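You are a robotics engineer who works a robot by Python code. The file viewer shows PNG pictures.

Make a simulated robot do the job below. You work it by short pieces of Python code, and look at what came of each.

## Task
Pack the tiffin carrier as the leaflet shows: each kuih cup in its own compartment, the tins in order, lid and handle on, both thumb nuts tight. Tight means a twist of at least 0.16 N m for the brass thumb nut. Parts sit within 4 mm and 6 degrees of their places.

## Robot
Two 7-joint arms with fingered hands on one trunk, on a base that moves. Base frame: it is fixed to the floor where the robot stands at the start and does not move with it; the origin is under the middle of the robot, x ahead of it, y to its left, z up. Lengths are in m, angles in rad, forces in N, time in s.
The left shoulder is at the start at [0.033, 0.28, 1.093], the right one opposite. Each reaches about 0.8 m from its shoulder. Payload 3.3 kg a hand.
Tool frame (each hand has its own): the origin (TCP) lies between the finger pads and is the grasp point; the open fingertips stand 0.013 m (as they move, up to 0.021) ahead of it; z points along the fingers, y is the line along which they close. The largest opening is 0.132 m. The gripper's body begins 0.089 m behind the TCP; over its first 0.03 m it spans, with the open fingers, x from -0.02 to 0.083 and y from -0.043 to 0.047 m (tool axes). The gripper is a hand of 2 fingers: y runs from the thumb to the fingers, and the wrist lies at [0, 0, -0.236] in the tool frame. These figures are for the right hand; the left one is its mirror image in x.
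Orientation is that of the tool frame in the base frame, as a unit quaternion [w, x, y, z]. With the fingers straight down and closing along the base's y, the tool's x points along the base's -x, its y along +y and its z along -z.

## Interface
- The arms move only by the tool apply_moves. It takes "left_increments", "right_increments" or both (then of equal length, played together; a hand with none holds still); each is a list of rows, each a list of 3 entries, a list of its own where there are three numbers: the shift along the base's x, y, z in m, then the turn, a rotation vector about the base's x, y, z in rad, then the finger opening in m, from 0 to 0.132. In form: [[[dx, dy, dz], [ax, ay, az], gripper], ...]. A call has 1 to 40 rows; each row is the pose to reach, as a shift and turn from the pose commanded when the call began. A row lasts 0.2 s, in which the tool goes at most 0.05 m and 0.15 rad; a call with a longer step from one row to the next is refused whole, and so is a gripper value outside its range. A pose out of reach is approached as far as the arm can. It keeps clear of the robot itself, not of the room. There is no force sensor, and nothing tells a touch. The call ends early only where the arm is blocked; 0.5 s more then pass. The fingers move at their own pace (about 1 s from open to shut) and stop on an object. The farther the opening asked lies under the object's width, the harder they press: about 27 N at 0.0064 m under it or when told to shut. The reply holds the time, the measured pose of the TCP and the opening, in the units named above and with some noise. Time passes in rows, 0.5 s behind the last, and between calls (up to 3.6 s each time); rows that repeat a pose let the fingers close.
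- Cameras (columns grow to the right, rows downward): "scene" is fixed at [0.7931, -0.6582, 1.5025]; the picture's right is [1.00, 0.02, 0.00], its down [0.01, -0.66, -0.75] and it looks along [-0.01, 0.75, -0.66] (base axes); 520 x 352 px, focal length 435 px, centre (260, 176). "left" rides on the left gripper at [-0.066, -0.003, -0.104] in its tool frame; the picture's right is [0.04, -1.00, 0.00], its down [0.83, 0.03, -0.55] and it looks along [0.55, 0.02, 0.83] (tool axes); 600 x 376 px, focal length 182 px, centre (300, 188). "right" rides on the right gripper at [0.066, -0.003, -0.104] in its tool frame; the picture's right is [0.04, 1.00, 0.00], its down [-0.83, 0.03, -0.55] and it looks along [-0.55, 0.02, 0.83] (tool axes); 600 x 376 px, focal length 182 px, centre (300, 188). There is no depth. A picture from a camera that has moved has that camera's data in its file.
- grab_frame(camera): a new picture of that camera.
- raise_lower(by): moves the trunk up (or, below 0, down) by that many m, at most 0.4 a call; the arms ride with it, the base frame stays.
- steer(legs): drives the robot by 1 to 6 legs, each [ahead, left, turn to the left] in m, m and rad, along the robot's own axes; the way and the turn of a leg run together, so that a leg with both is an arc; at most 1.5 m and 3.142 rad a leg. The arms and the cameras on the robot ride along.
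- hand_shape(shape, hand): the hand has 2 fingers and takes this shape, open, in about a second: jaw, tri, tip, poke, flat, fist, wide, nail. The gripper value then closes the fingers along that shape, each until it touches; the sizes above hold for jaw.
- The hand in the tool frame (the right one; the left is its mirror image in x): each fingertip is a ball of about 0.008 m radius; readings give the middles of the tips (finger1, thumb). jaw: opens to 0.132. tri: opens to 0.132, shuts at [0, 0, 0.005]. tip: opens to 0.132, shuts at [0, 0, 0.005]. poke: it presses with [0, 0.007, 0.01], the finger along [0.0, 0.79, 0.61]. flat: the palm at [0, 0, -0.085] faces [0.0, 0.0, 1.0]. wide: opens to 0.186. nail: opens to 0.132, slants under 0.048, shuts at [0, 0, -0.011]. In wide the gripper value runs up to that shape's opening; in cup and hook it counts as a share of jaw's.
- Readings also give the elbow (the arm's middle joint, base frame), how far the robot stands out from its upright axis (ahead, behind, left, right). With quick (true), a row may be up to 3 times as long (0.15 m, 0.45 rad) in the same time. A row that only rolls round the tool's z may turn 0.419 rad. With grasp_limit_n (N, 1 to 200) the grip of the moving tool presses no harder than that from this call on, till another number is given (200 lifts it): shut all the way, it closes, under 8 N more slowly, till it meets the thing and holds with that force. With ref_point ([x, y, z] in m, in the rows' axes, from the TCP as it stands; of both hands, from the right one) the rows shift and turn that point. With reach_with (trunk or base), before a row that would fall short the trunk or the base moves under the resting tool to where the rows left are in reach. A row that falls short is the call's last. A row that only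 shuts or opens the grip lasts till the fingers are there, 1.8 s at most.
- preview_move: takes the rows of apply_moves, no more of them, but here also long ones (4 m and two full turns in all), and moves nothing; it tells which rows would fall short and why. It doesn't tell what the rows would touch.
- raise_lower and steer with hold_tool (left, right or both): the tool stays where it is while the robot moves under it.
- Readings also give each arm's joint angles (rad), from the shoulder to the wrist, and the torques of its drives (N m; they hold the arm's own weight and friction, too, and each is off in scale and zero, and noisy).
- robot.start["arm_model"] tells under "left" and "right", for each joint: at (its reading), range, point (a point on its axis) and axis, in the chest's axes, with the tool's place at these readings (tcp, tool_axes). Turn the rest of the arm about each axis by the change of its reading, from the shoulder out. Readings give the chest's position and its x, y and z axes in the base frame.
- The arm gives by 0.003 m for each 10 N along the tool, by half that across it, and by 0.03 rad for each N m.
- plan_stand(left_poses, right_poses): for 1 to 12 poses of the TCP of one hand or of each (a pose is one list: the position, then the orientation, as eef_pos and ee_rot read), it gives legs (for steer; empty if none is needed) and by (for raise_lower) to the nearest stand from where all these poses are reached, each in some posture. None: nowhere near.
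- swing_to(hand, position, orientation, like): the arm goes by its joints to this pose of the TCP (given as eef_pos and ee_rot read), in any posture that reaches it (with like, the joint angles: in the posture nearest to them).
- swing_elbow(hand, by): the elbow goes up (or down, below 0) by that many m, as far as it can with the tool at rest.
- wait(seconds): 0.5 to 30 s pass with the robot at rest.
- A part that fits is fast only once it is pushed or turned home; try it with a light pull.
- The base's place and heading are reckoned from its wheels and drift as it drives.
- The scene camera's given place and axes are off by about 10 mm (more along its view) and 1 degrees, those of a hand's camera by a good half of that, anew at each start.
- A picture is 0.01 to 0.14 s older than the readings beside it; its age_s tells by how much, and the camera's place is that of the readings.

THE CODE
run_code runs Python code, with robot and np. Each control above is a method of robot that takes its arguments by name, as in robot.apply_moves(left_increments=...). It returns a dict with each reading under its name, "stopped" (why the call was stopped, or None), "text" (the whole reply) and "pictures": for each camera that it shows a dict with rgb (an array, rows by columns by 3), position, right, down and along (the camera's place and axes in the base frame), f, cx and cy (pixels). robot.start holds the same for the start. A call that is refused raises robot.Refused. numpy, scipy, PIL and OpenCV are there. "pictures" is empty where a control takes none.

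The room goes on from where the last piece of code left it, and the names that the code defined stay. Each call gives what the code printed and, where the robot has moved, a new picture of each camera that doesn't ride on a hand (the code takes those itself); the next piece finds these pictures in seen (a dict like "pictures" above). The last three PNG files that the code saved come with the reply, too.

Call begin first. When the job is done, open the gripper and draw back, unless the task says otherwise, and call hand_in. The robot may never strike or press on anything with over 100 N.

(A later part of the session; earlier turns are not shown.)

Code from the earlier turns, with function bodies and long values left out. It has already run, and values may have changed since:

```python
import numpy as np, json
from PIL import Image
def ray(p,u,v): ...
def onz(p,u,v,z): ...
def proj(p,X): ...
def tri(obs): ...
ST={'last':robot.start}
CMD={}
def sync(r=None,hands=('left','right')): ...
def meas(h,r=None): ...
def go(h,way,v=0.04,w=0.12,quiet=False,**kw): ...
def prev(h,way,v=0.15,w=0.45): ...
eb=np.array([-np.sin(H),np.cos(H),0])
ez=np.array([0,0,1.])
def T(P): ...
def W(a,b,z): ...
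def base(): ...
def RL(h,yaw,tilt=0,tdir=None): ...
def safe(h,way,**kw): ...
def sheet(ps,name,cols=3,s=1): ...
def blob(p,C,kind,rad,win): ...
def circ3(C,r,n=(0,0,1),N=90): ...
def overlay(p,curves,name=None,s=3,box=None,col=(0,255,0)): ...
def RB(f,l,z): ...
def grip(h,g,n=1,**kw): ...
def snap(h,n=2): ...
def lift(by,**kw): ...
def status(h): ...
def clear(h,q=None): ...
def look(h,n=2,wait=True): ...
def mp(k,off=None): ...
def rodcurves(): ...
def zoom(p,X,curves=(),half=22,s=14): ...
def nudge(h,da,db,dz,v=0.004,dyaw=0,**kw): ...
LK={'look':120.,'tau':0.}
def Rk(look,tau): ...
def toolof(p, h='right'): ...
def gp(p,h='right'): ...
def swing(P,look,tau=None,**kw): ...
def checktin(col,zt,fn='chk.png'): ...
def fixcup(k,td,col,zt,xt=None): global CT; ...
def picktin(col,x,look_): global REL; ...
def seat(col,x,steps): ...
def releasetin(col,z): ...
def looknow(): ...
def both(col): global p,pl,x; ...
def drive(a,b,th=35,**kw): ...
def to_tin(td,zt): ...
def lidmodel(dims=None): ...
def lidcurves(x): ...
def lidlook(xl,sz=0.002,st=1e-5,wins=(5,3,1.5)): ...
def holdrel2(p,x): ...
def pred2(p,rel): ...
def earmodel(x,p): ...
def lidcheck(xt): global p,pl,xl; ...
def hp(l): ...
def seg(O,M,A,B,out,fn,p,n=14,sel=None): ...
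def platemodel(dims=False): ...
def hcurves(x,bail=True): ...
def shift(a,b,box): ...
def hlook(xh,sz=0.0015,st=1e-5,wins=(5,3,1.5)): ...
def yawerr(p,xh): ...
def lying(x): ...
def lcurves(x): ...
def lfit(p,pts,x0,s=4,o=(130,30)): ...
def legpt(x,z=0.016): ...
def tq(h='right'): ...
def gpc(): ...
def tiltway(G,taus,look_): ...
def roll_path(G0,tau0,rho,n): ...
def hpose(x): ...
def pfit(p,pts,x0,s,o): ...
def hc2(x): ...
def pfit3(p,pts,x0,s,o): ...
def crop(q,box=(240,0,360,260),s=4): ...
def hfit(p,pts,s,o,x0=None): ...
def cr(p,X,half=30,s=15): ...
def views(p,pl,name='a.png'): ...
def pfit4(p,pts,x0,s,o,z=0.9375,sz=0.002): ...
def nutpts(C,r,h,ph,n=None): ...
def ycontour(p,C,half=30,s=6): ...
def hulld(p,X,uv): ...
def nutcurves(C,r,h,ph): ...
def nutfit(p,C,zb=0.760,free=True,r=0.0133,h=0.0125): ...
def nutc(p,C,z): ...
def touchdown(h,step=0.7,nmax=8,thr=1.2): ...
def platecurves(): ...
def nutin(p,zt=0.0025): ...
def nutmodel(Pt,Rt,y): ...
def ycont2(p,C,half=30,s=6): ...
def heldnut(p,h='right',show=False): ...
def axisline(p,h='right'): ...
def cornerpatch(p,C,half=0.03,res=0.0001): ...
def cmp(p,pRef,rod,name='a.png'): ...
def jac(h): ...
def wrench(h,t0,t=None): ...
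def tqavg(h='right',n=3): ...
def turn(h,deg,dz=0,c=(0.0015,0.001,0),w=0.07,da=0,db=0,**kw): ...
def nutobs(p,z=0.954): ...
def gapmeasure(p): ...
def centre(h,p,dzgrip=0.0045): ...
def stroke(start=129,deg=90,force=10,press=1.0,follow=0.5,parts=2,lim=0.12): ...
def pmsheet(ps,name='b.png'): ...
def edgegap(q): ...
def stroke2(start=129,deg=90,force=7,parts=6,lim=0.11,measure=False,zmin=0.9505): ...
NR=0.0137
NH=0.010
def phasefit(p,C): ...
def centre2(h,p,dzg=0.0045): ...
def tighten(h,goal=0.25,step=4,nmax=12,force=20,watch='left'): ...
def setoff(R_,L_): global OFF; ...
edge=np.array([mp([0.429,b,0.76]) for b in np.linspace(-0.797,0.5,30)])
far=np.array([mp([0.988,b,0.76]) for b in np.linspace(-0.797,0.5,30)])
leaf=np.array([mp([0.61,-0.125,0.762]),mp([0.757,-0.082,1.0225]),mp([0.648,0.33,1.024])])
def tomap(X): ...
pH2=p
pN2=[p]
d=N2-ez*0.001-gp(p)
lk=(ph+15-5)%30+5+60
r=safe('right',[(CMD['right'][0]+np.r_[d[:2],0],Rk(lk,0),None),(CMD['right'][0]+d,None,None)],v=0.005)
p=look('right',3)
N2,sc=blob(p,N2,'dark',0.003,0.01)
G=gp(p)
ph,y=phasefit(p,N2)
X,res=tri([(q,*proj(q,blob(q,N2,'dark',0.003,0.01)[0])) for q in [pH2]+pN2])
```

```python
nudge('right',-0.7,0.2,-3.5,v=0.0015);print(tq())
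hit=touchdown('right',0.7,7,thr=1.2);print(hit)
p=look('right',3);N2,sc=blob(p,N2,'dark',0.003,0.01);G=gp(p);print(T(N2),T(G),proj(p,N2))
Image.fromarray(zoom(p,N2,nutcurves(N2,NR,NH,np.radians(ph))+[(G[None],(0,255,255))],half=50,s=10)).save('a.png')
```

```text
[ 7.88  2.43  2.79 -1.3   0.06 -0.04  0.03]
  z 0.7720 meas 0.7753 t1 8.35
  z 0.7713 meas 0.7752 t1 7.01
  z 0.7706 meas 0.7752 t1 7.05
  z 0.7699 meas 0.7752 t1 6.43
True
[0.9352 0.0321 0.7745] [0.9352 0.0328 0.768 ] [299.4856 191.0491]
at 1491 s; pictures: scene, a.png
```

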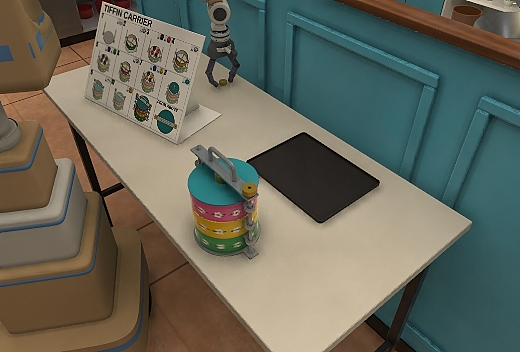

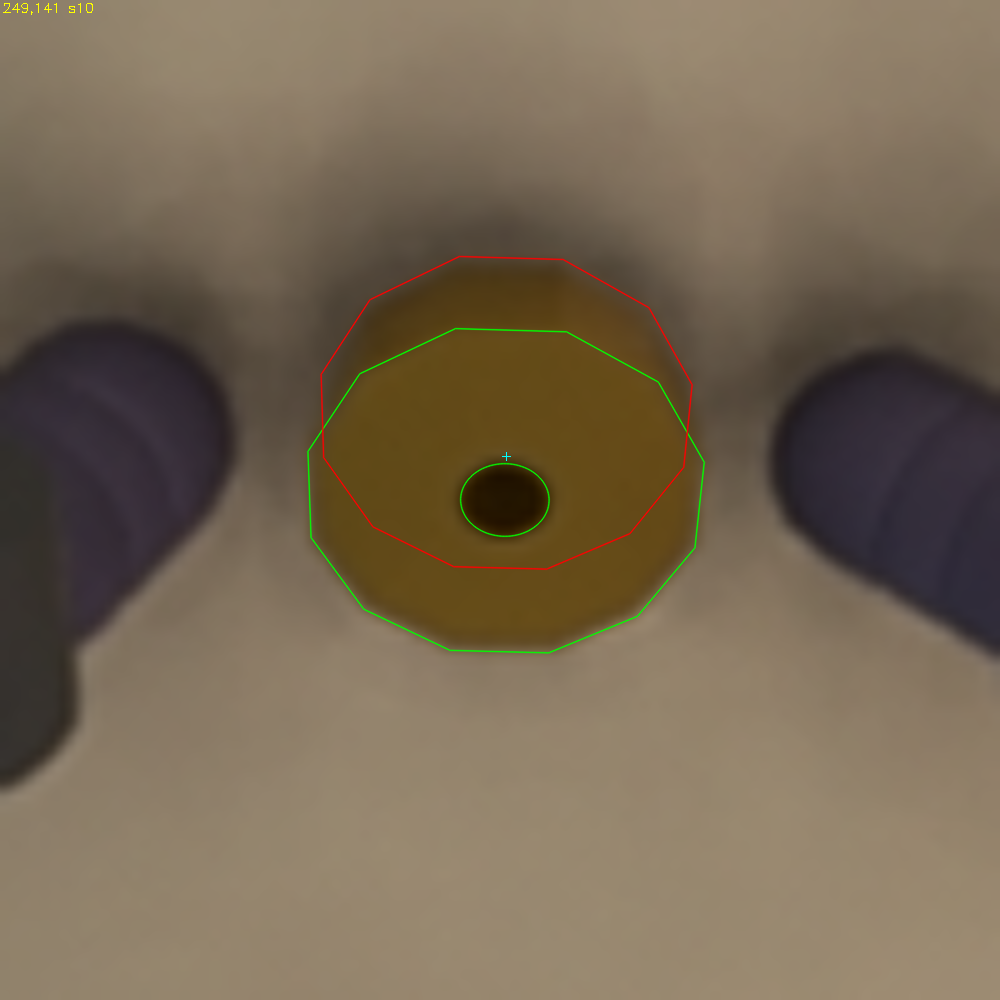

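```python
nudge('right',0,0,2.4,v=0.001);print(tq())
grip('right',0.031,grasp_limit_n=6);grip('right',0.015,n=3)
ps=[look('right',2)]
nudge('right',0,0,6,v=0.002)
for t in (3,22):
    r=robot.wait(seconds=t);ST['last']=r;print(r['time_s'],r['right_gripper_width']);ps.append(snap('right'))
def holepx(q):
    Pt,Rt=toolof(q);C=Pt+Rt.apply([0.001,0.0,0.0]);return proj(q,nutc(q,C,C[2]))
print([holepx(q) for q in ps])
sheet([crop(q,(260,150,340,225),8) for q in ps],'a.png',cols=3);pHeld=ps[-1]
```

```text
[ 8.09  2.27  2.9  -1.    0.18 -0.01  0.04]
right at [0.6875 0.636  0.7745] err mm [-0.5  1.   2.2] rot err [ 0.001 -0.003 -0.004] w 0.0313 t 1492.5
right at [0.6876 0.6361 0.7746] err mm [-0.4  1.1  2.3] rot err [ 0.001 -0.003 -0.004] w 0.023 t 1493.7
1498.1 0.0226
1520.1 0.0227
[array([300.2309, 190.7351]), array([300.4835, 190.6299]), array([299.81  , 190.5917])]
at 1520 s; pictures: scene, a.png
```

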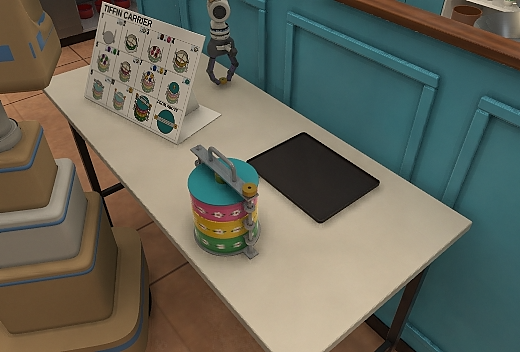

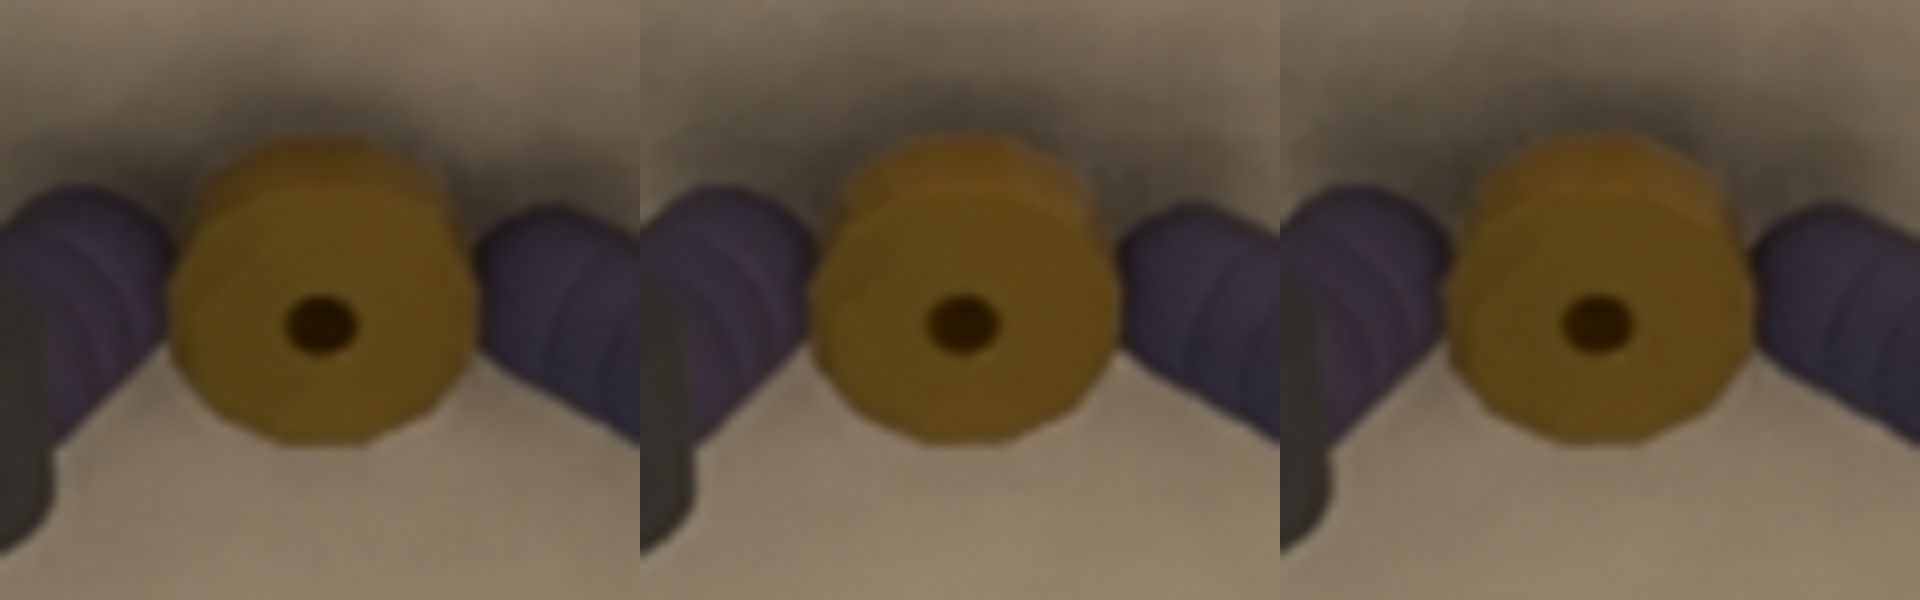

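```python
def held_ok():
    w=ST['last']['right_gripper_width'];assert 0.019<w<0.026,w
r=safe('right',[(CMD['right'][0]+ez*0.03,None,None,0.006),(np.r_[CMD['right'][0][:2],0.93]+W(-0.008,0,0),None,None)],v=0.014);held_ok();print(clear('right'))
lift(0.06);CMD['right'][2]=0.015;held_ok()
r=safe('right',[(np.r_[CMD['right'][0][:2],1.10],None,None)],v=0.014);held_ok();print(clear('right'))
r=safe('right',[(RB(0.36,-0.27,1.10),Rk(115,0),None)],v=0.016,w=0.06);LK['look']=115;held_ok()
status('right');p=look('right',2);print(holepx(p),CMD['right'][2])
Image.fromarray(np.asarray(p['rgb'])).resize((1200,752),Image.LANCZOS).save('a.png')
```

```text
right at [0.683  0.6298 0.9315] err mm [1.  0.  1.5] rot err [ 0.003 -0.002 -0.004] w 0.0227 t 1523.4
{'leaf': [np.float64(0.23), np.float64(0.208), np.float64(0.175)], 'rods': [np.float64(0.439), np.float64(0.472), np.float64(0.564)]}
chest z 1.2964 stopped None L [0.2675 0.5117 1.1685] R [0.929  0.0332 0.9918]
NOT MOVED: right hand would fall short: row 1 (row 1: joint 3, 5 at its end (1 is at the shoulder); short by 0.067 m and 0.0 rad; another posture of the arm reaches the last pose; with reach_with the robot looks for a place from which the rows are in reach)
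{'leaf': [np.float64(0.292), np.float64(0.263), np.float64(0.175)], 'rods': [np.float64(0.48), np.float64(0.514), np.float64(0.565)]}
right at [0.331  0.6432 1.1004] err mm [1.1 1.1 0.4] rot err [-0.004  0.001 -0.004] w 0.0226 t 1530.5
right tcp [0.6705 0.2714 1.1004] elbow [0.7338 0.0716 1.4463] q [2.238, 0.614, -2.082, 1.984, -1.264, 0.44, 0.307] w 0.0226
[299.1899 191.2849] 0.015
at 1531 s; pictures: scene, a.png
```

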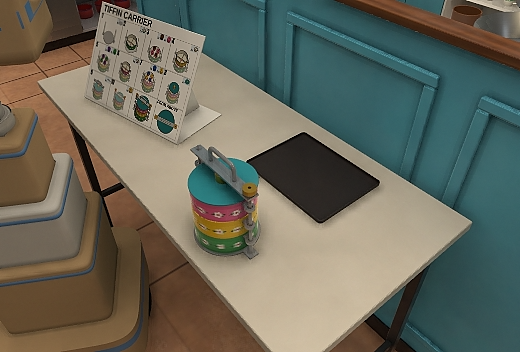

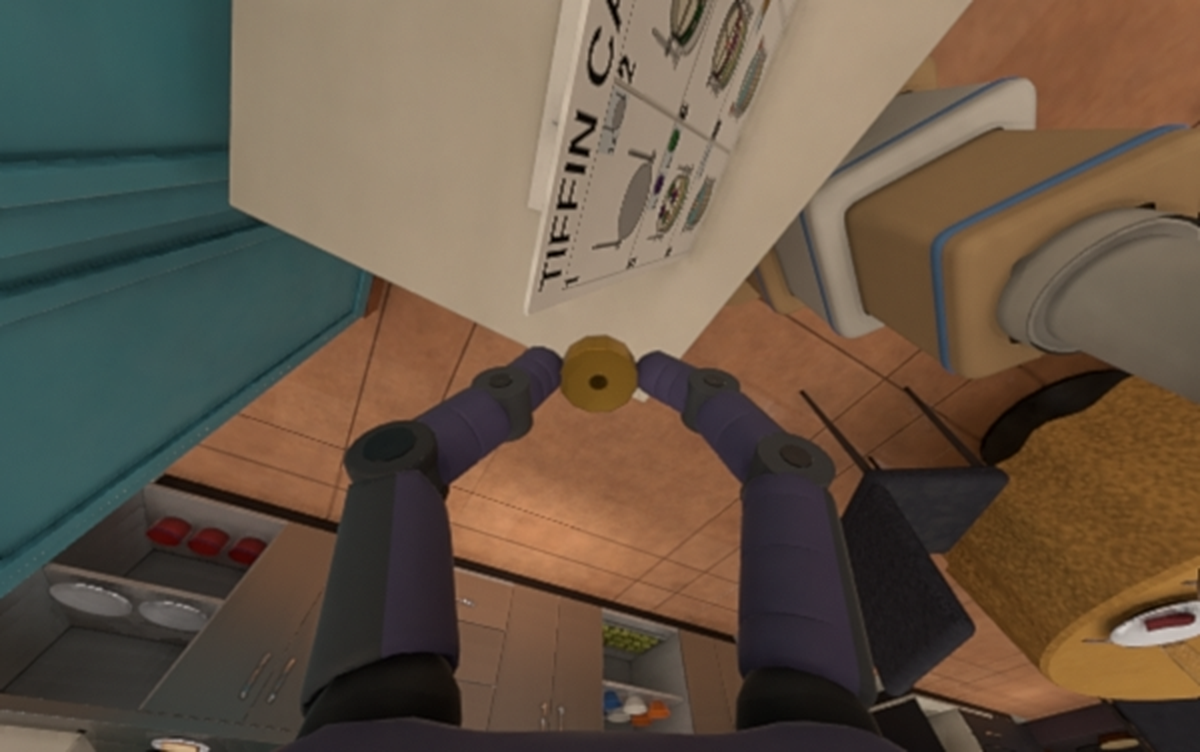

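```python
def keepgrip(): CMD['right'][2]=0.015;held_ok()
drive(0.17,0.03,20);keepgrip();status('right')
drive(0.11,-0.35,20);keepgrip();status('right');print(base(),LK)
lift(-0.07,hold_tool='right');keepgrip();looknow()
p=look('right',3);print(holepx(p),LK)
edge=np.array([mp([0.429,b,0.76]) for b in np.linspace(-0.6,0.5,30)])
overlay(p,[edge,leaf]+rodcurves(),'a.png',s=3)
```

```text
base a,b,th [0.1978 0.02  ] 0.284 stopped None t 1534.2
right tcp [ 0.6188 -0.1372  1.1002] elbow [ 0.5359 -0.3301  1.4445] q [2.238, 0.613, -2.082, 1.984, -1.262, 0.438, 0.302] w 0.0227
base a,b,th [ 0.1121 -0.3605] 0.284 stopped None t 1536.9
right tcp [ 0.5361 -0.5174  1.1006] elbow [ 0.4506 -0.7085  1.4439] q [2.236, 0.609, -2.082, 1.981, -1.262, 0.438, 0.3] w 0.0227
(np.float64(0.11210027276888453), np.float64(-0.3605018291841828), 0.28400000000000003) {'look': np.float64(73.59940289059065), 'tau': 0}
chest z 1.2333 stopped None L [ 0.3979 -0.0707  1.0986] R [ 0.5361 -0.5178  1.1003]
[298.7203 191.4415] {'look': np.float64(73.59935065289895), 'tau': 0}
at 1539 s; pictures: scene, a.png
```

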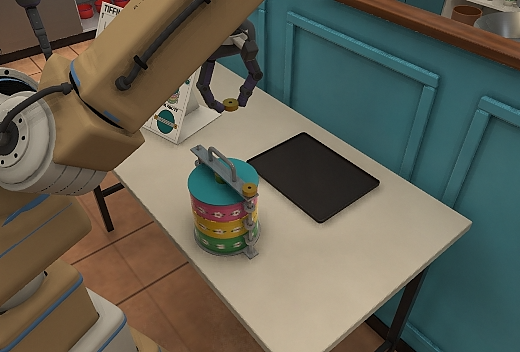

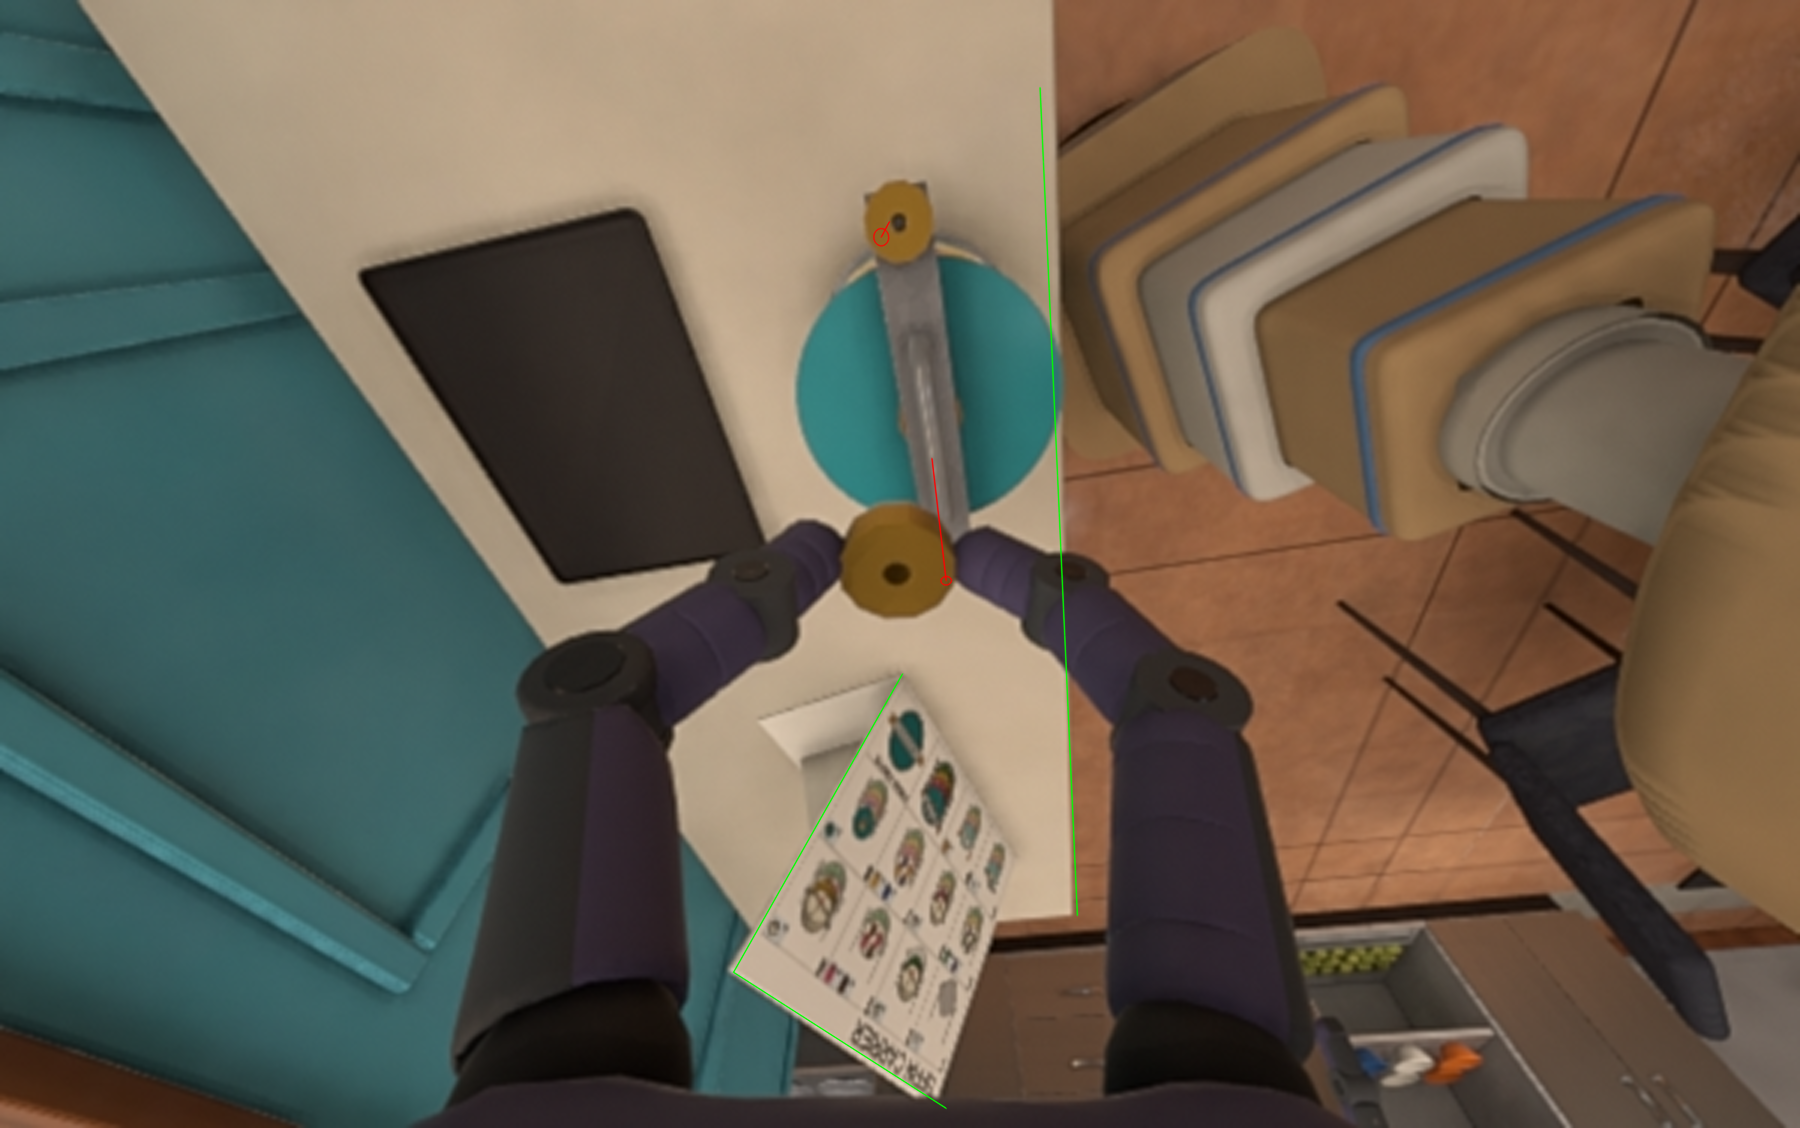

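```python
N1o,sc=blob(p,onz(p,899/3,222/3,0.952),'dark',0.003,0.005);print(T(N1o))
AX=86.2
RLf=np.r_[N1o[:2],0.946]+W(np.cos(np.radians(AX)),np.sin(np.radians(AX)),0)*0.1746;print(T(RLf))
setoff(np.r_[N1o[:2],0.946],RLf)
r=safe('right',[(np.r_[RLf[:2],1.035],Rk(AX+10,0),None),(np.r_[RLf[:2],1.003],Rk(AX+10,0),None)],v=0.012,w=0.06);LK['look']=AX+10;held_ok()
way=[(np.r_[RLf[:2],1.04]+W(0.0,0.13,0),RL('left',-92,15,-65),None),(np.r_[RLf[:2],0.925]+W(0.012,0.095,0),RL('left',-92,25,-70),None)]
r=safe('left',way,w=0.15,v=0.025)
p=look('right',4);pl=snap('left',3);print(T(pl['position']),holepx(p))
Image.fromarray(np.hstack([cr(p,RLf,32,15),cr(pl,RLf+ez*0.02,60,8)])).save('a.png')
Image.fromarray(np.asarray(pl['rgb'])).resize((1200,752),Image.LANCZOS).save('b.png')
```

```text
[ 0.5199 -0.5789  0.952 ]
[ 0.5315 -0.4047  0.946 ]
OFF [-0.0089 -0.0295 -0.0658] [ 0.0001 -0.0001 -0.0001  0.0001]
right at [0.6659 0.0389 1.0024] err mm [-0.9 -1.3 -0.6] rot err [ 0.002 -0.001 -0.005] w 0.0227 t 1542.9
left at [0.6134 0.1188 0.925 ] err mm [-0.5 -1.2  0. ] rot err [0.001 0.004 0.001] w 0.1318 t 1546.6
[ 0.5411 -0.2154  0.9888] [298.7307 191.3922]
at 1547 s; pictures: scene, a.png, b.png
```

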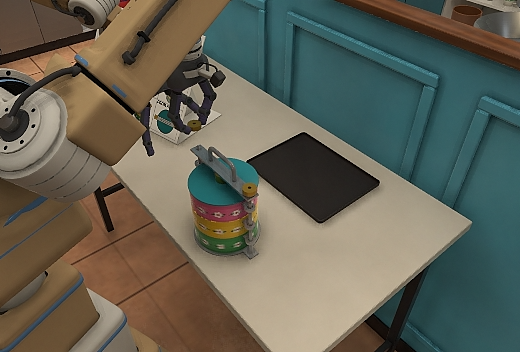

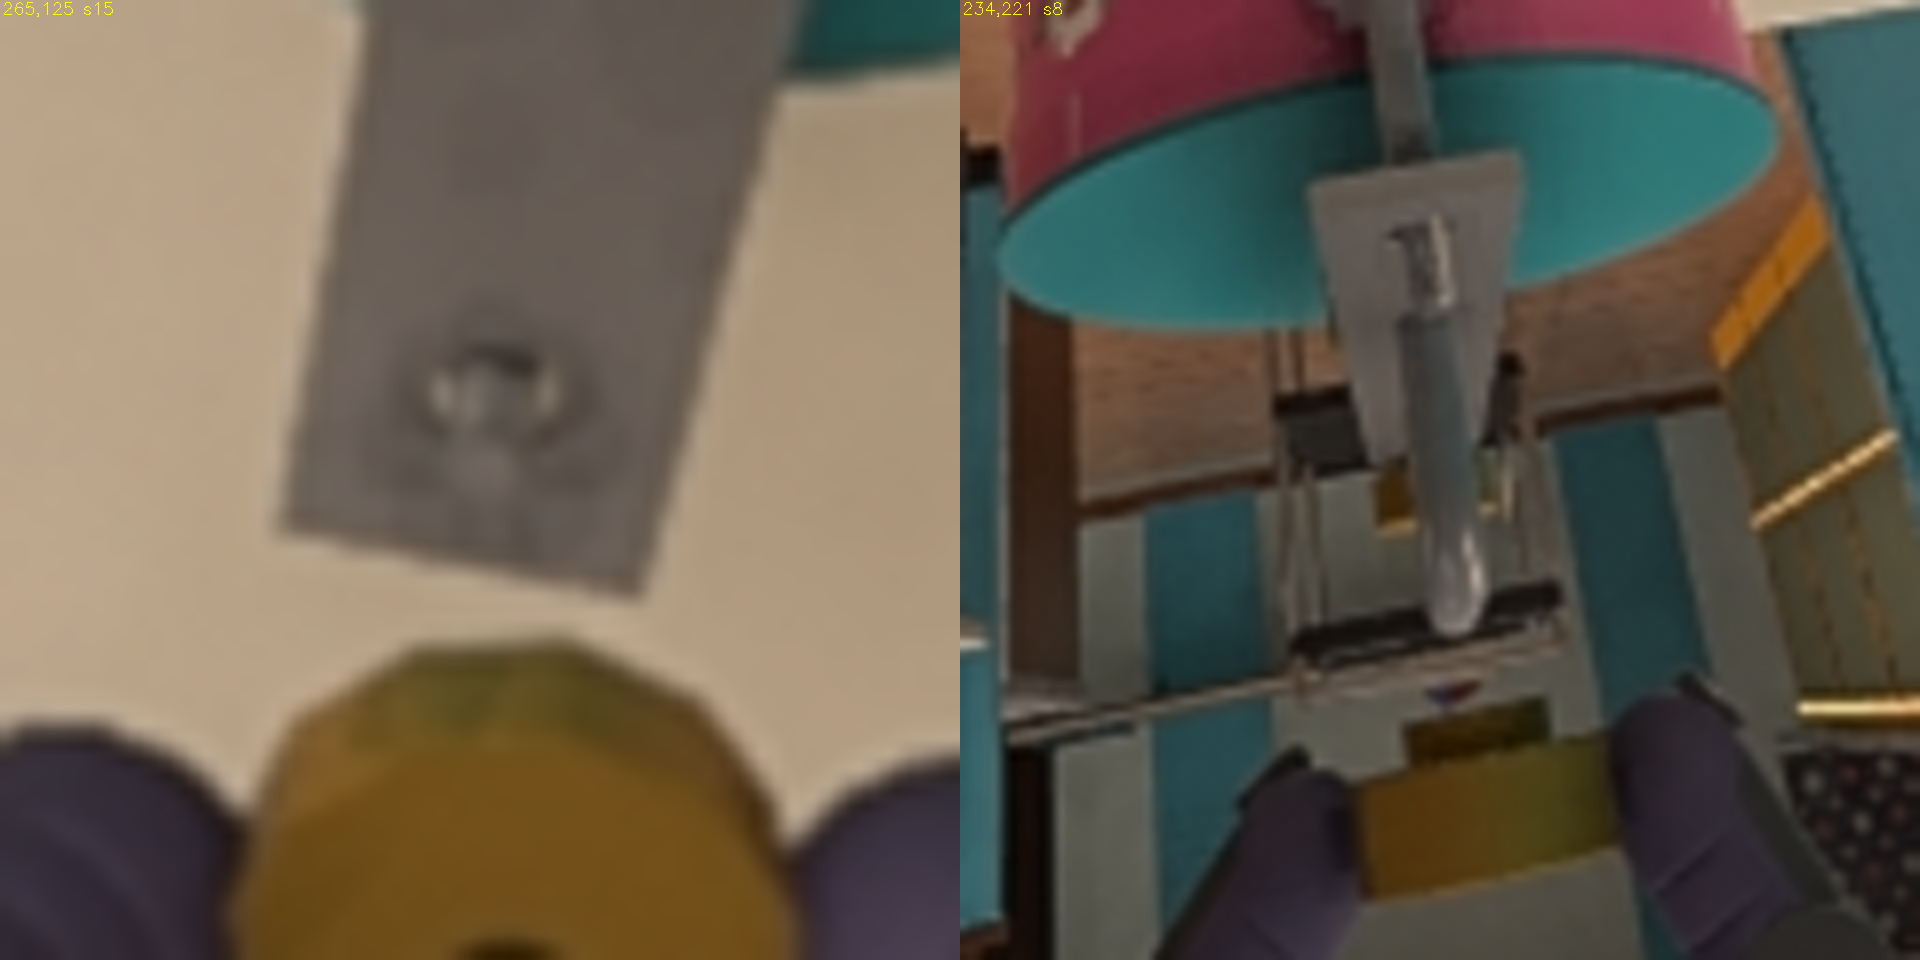

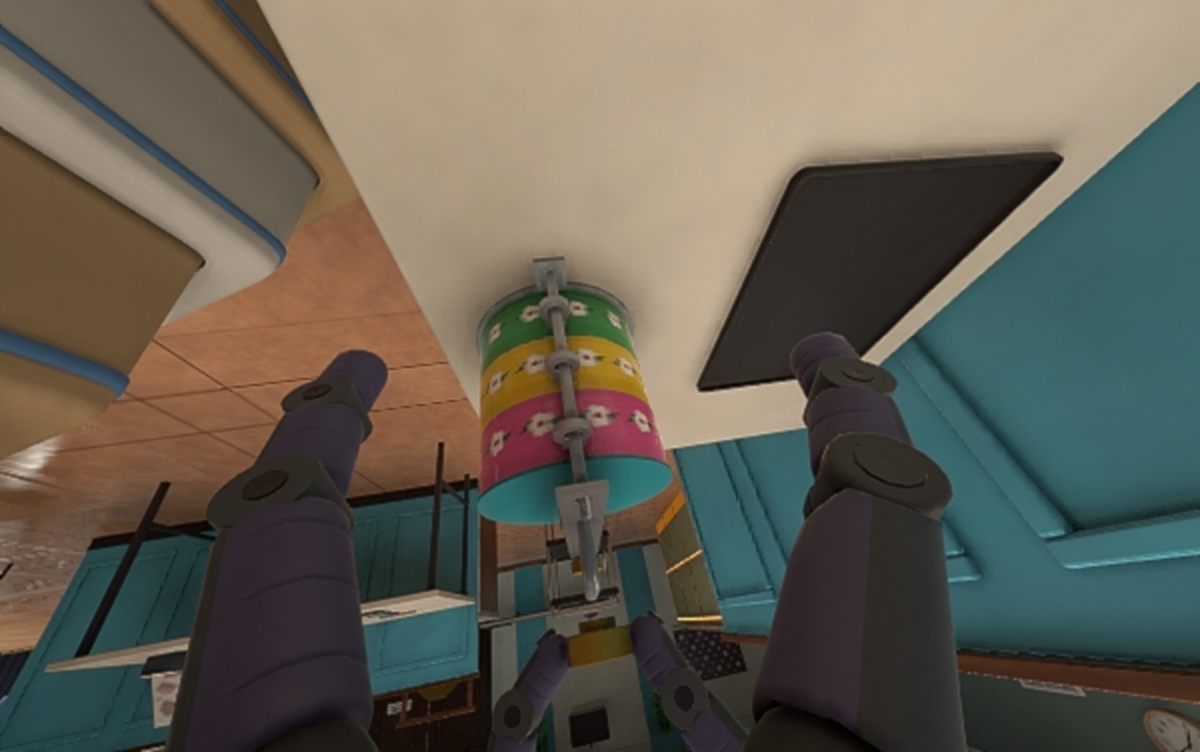

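```python
oR=np.array([265,125]);oL=np.array([234,221])
rod,res=tri([(p,*(oR+np.array([486,468])/15)),(pl,*(oL+np.array([473,308])/8))]);print('rod',T(rod),res)
hole,res=tri([(p,*(oR+np.array([492,402])/15)),(pl,*(oL+np.array([462,236])/8))]);print('plate hole',T(hole),res)
ntop,res=tri([(p,*holepx(p)),(pl,*(oL+np.array([537,873])/8))]);print('nut top',T(ntop),res)
def onb(q,uv,b):
    o,d=ray(q,*uv);return o+d*(b-T(o)[1])/(d@eb)
bN=T(ntop)[1]
A_=T(onb(pl,oL+np.array([412,900])/8,bN));B_=T(onb(pl,oL+np.array([662,846])/8,bN));print('top edge',A_,B_,'roll deg',np.degrees(np.arctan2(B_[2]-A_[2],B_[0]-A_[0])))
cb=onb(pl,oL+np.array([516,712])/8,bN);print('collar bottom',T(cb))
Pt,Rt=toolof(p);print('nut top in tool',Rt.inv().apply(ntop-Pt),'collar',Rt.inv().apply(cb-Pt),'tool z',T(Rt.apply(ez)))
print('offset',np.round((T(rod)-T(ntop))*1000,1))
```

```text
rod [ 0.5328 -0.4056  0.9468] [array([-1.3, -0.2]), array([-1.2,  0.3])]
plate hole [ 0.5327 -0.4063  0.9377] [array([-1.3, -0.2]), array([-1.2,  0.3])]
nut top [ 0.5309 -0.4046  1.0029] [array([-1.8, -0.4]), array([-1.5,  0.6])]
top edge [ 0.5191 -0.4046  1.0027] [ 0.5452 -0.4046  1.0027] roll deg 0.13361232717188387
collar bottom [ 0.5323 -0.4046  0.9888]
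nut top in tool [-0.0011 -0.0018  0.001 ] collar [-0.0009 -0.0032  0.0151] tool z [ 0.0012  0.003  -1.    ]
offset [  2.   -1.  -56.1]
at 1547 s; pictures: none, as the robot has not moved
```

```python
rodR_=onz(p,*(oR+np.array([486,468])/15),rod[2]);nR_=onz(p,*holepx(p),ntop[2]);print('right cam offset',np.round((T(rodR_)-T(nR_))*1000,1))
rodL_=onb(pl,oL+np.array([473,308])/8,T(rod)[1]);print('left cam offset',np.round((T(rodL_)-T(cb))*1000,1))
pRef=p;rodA=rodR_;plRef=pl
off=T(rodR_)-T(nR_)
nudge('right',off[0]*1000,off[1]*1000,0,v=0.002)
nudge('right',0,0,-(cb[2]-rod[2]-0.0045)*1000,v=0.005)
p=look('right',4);pl=snap('left',3);TF=tq();print(TF,holepx(p))
def nutR(p):
    Pt,Rt=toolof(p);return onz(p,*holepx(p),(Pt+Rt.apply([0,0,0.001]))[2])
print('nut',T(nutR(p)),'rod ref',T(rodA))
cmp(p,pRef,rodA)
Image.fromarray(cr(pl,RLf,30,16)).save('b.png')
```

```text
right cam offset [  2.   -1.1 -56.1]
left cam offset [  1.7  -1.  -42.1]
[13.04  0.64  4.1  -1.68 -0.01 -0.01  0.01] [298.7174 191.3526]
nut [ 0.5329 -0.405   0.9649] rod ref [ 0.5316 -0.4055  0.9468]
at 1551 s; pictures: scene, a.png, b.png
```

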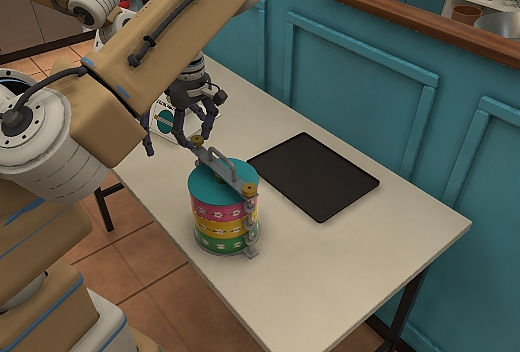

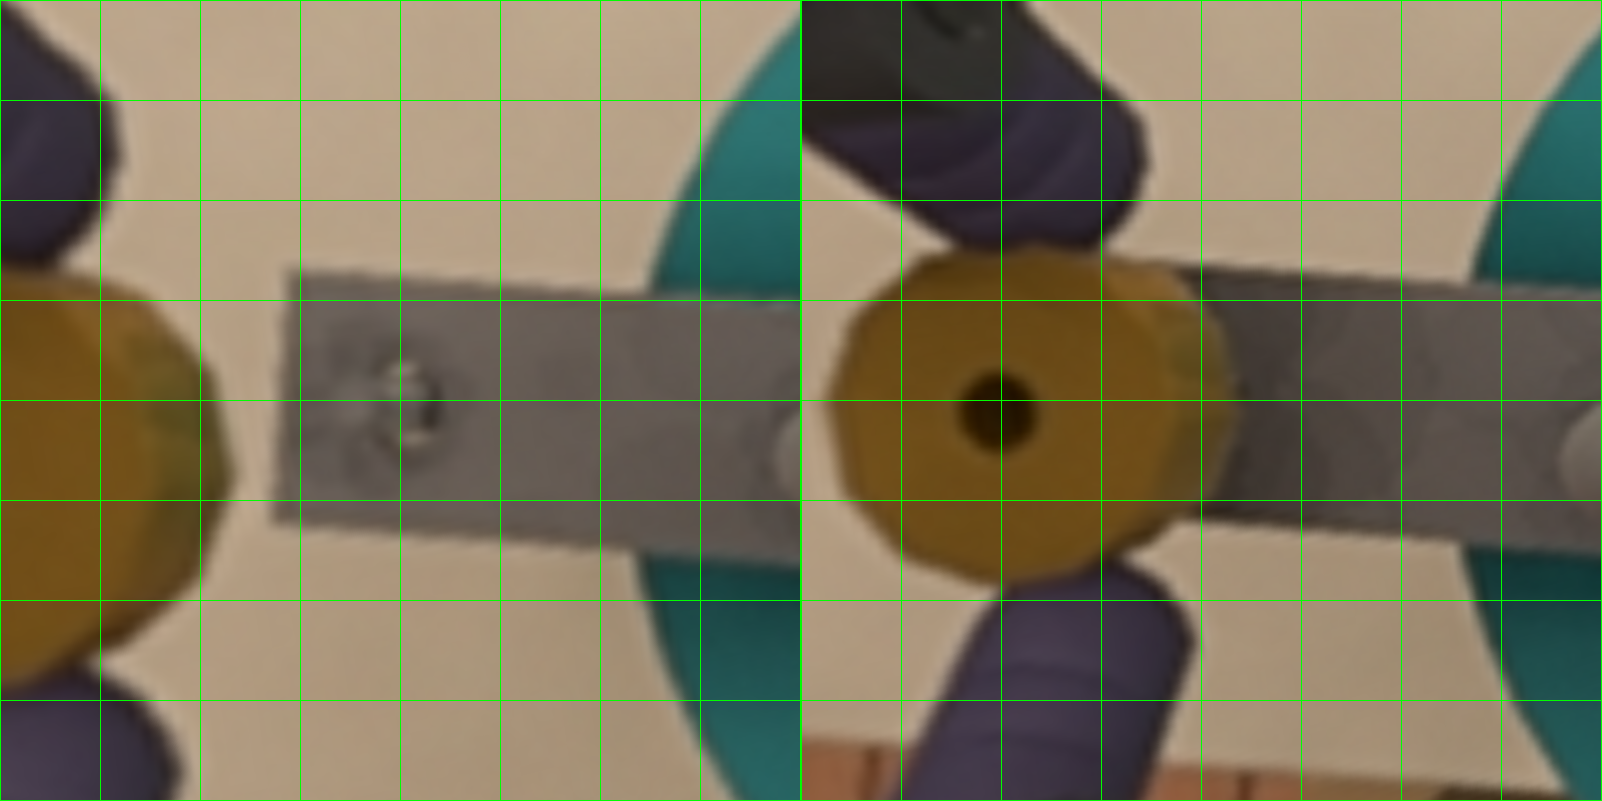

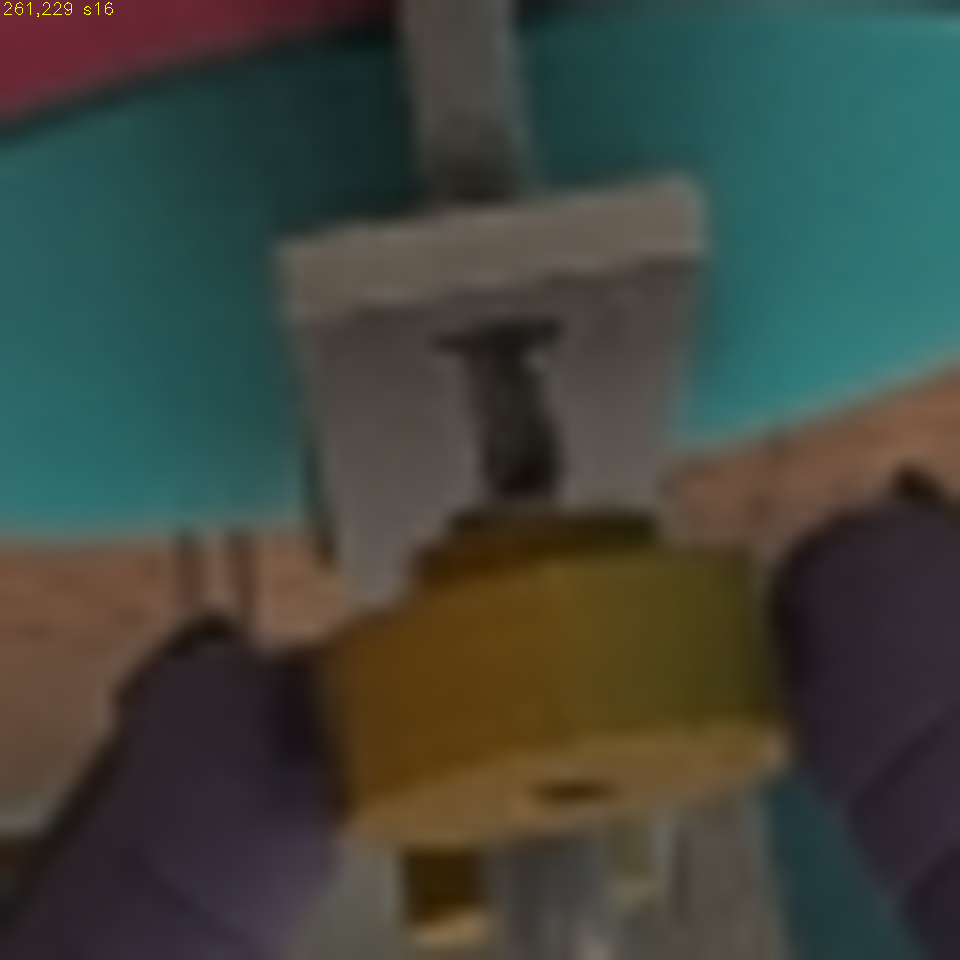

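```python
T0=tqavg('right',3)
nudge('right',-0.2,-0.5,-3,v=0.001)
for i in range(8):
    nudge('right',0,0,-1,v=0.001);t=(tq()+tqavg('right',1))/2;wv=wrench('right',T0,t);print('cmd %.4f meas %.4f'%(CMD['right'][0][2],meas('right')[0][2]),np.round(wv,2))
    if wv[2]>2.8 or np.hypot(*wv[:2])>4: break
p=look('right',3);pl=snap('left',3);print(holepx(p))
Image.fromarray(np.hstack([cr(p,RLf,30,16),cr(pl,RLf,30,16)])).save('b.png')
```

```text
cmd 0.9615 meas 0.9632 [-0.11 -0.08  0.9  -0.01]
cmd 0.9605 meas 0.9623 [-0.14 -0.12  0.9  -0.04]
cmd 0.9595 meas 0.9623 [-0.12 -0.02  0.61 -0.02]
cmd 0.9585 meas 0.9597 [-0.16 -0.02  0.63 -0.03]
cmd 0.9575 meas 0.9586 [ 0.01  0.01  0.08 -0.02]
cmd 0.9565 meas 0.9573 [ 0.98 -1.03  2.04 -0.02]
cmd 0.9555 meas 0.9581 [ 0.67 -0.43  3.2  -0.02]
[298.2187 192.4141]
at 1561 s; pictures: scene, b.png
```

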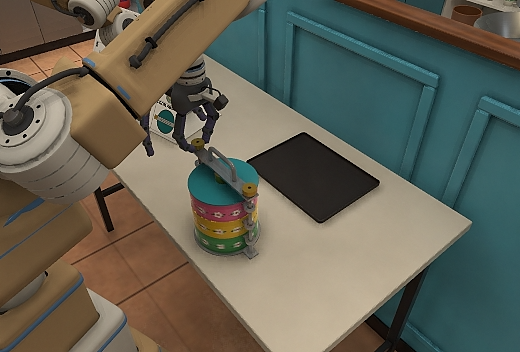

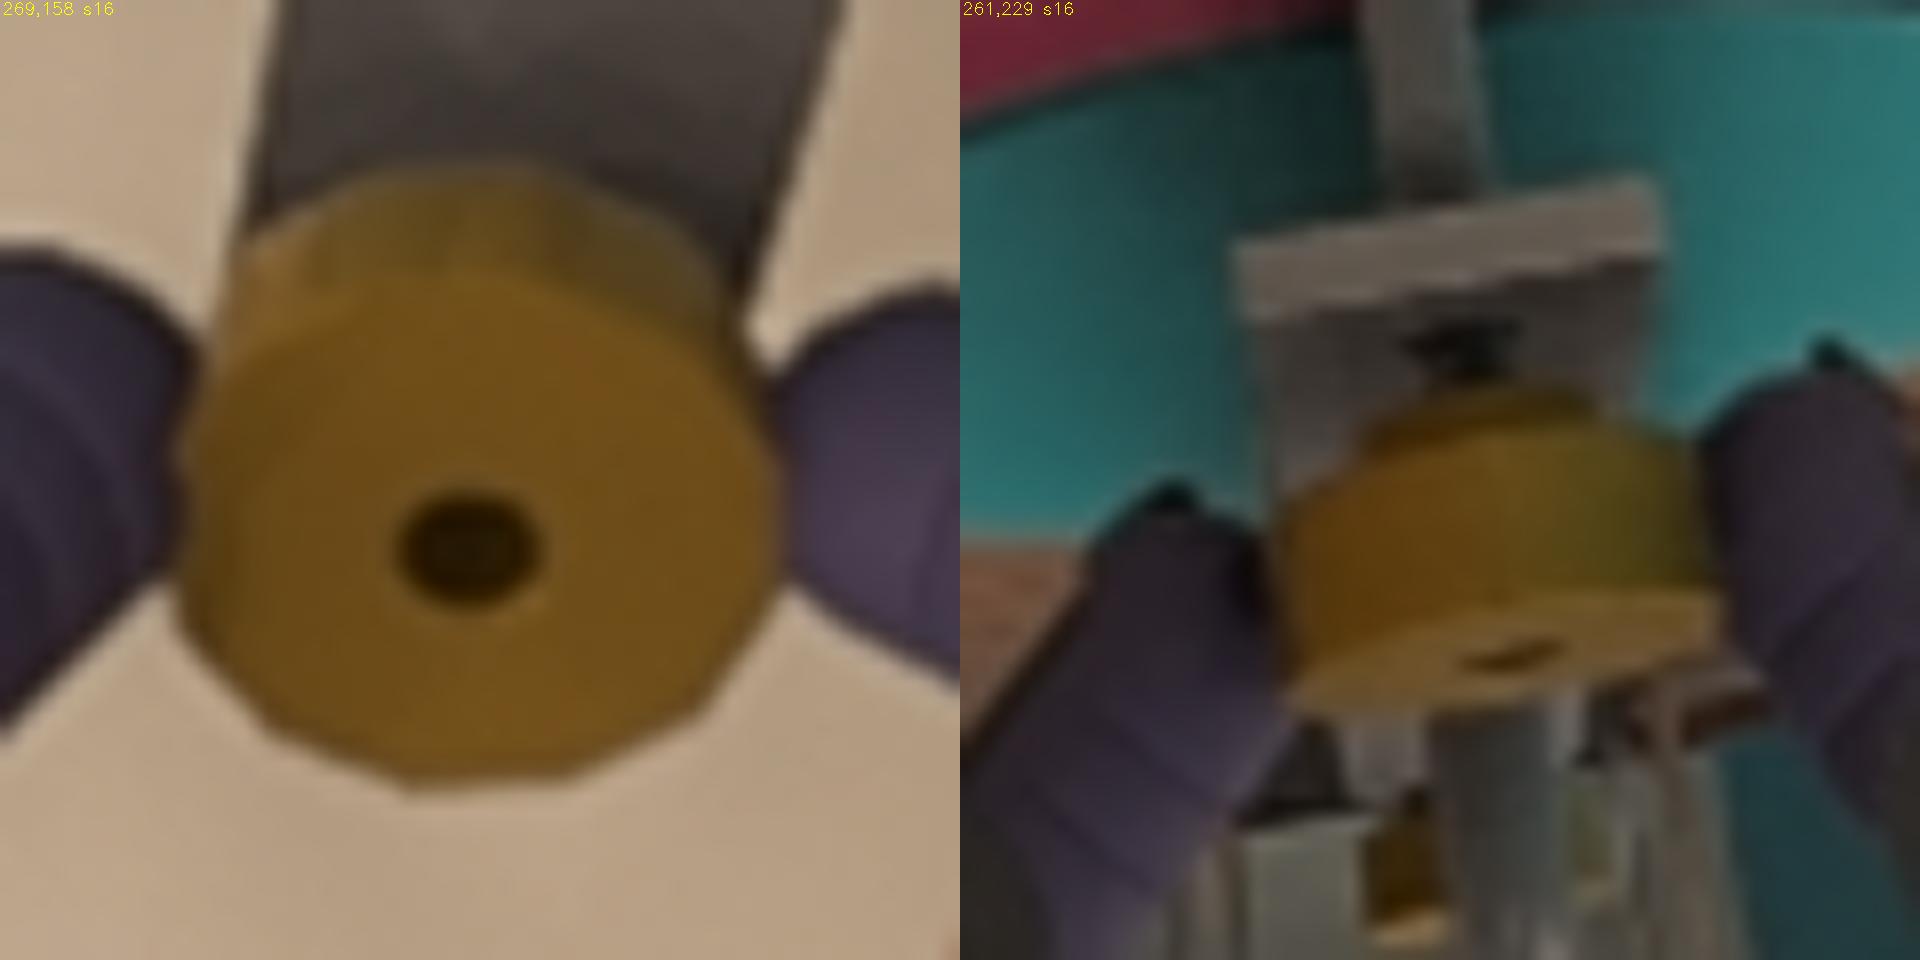

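```python
for k in range(3):
    r=turn('right',-19,dz=-0.05,c=(-0.001,-0.002,0));t=tq();print('look',round(LK['look']),'w',r['right_gripper_width'],'t7',t[6],np.round(wrench('right',T0,t),2))
plg=snap('left',3)
nudge('right',0,0,0.8,v=0.001);go('right',[(None,None,0.037)]*2,quiet=True)
p=look('right',3);turn('right',48,c=(-0.001,-0.002,0),w=0.2);p2=look('right',3);pl=snap('left',3);turn('right',42,c=(-0.001,-0.002,0),w=0.2);p3=look('right',3)
NT_={'z':0.9565,'C':RLf.copy(),'total':57};RR=RLf
X,res=tri([(q,*proj(q,nutc(q,RLf,0.9565))) for q in (p,p2,p3)]);print('nut top',T(X),res,LK)
NT_['C']=X.copy()
ph,y=phasefit(p3,nutc(p3,X,0.9565));print('phase',ph,y)
PL=[pl]
Image.fromarray(np.hstack([cr(plg,RLf,30,16),cr(pl,RLf,30,16)])).save('b.png')
sheet([crop(q,(240,125,360,235),5) for q in (p,p2,p3)],'a.png')
```

```text
look 77 w 0.0227 t7 0.02 [ 0.78  0.58  1.17 -0.  ]
look 58 w 0.0228 t7 0.03 [1.2  0.34 1.6  0.01]
look 39 w 0.0228 t7 0.06 [ 1.72 -1.47  1.58  0.03]
nut top [ 0.5321 -0.4061  0.9559] [array([-0.2, -1.5]), array([-1.5,  0. ]), array([-0.1,  1.4])] {'look': 129.2, 'tau': 0}
phase 12.263984552926606 [-0.0005  0.0003  0.0133  0.0098  0.214 ]
at 1573 s; pictures: scene, b.png, a.png
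```

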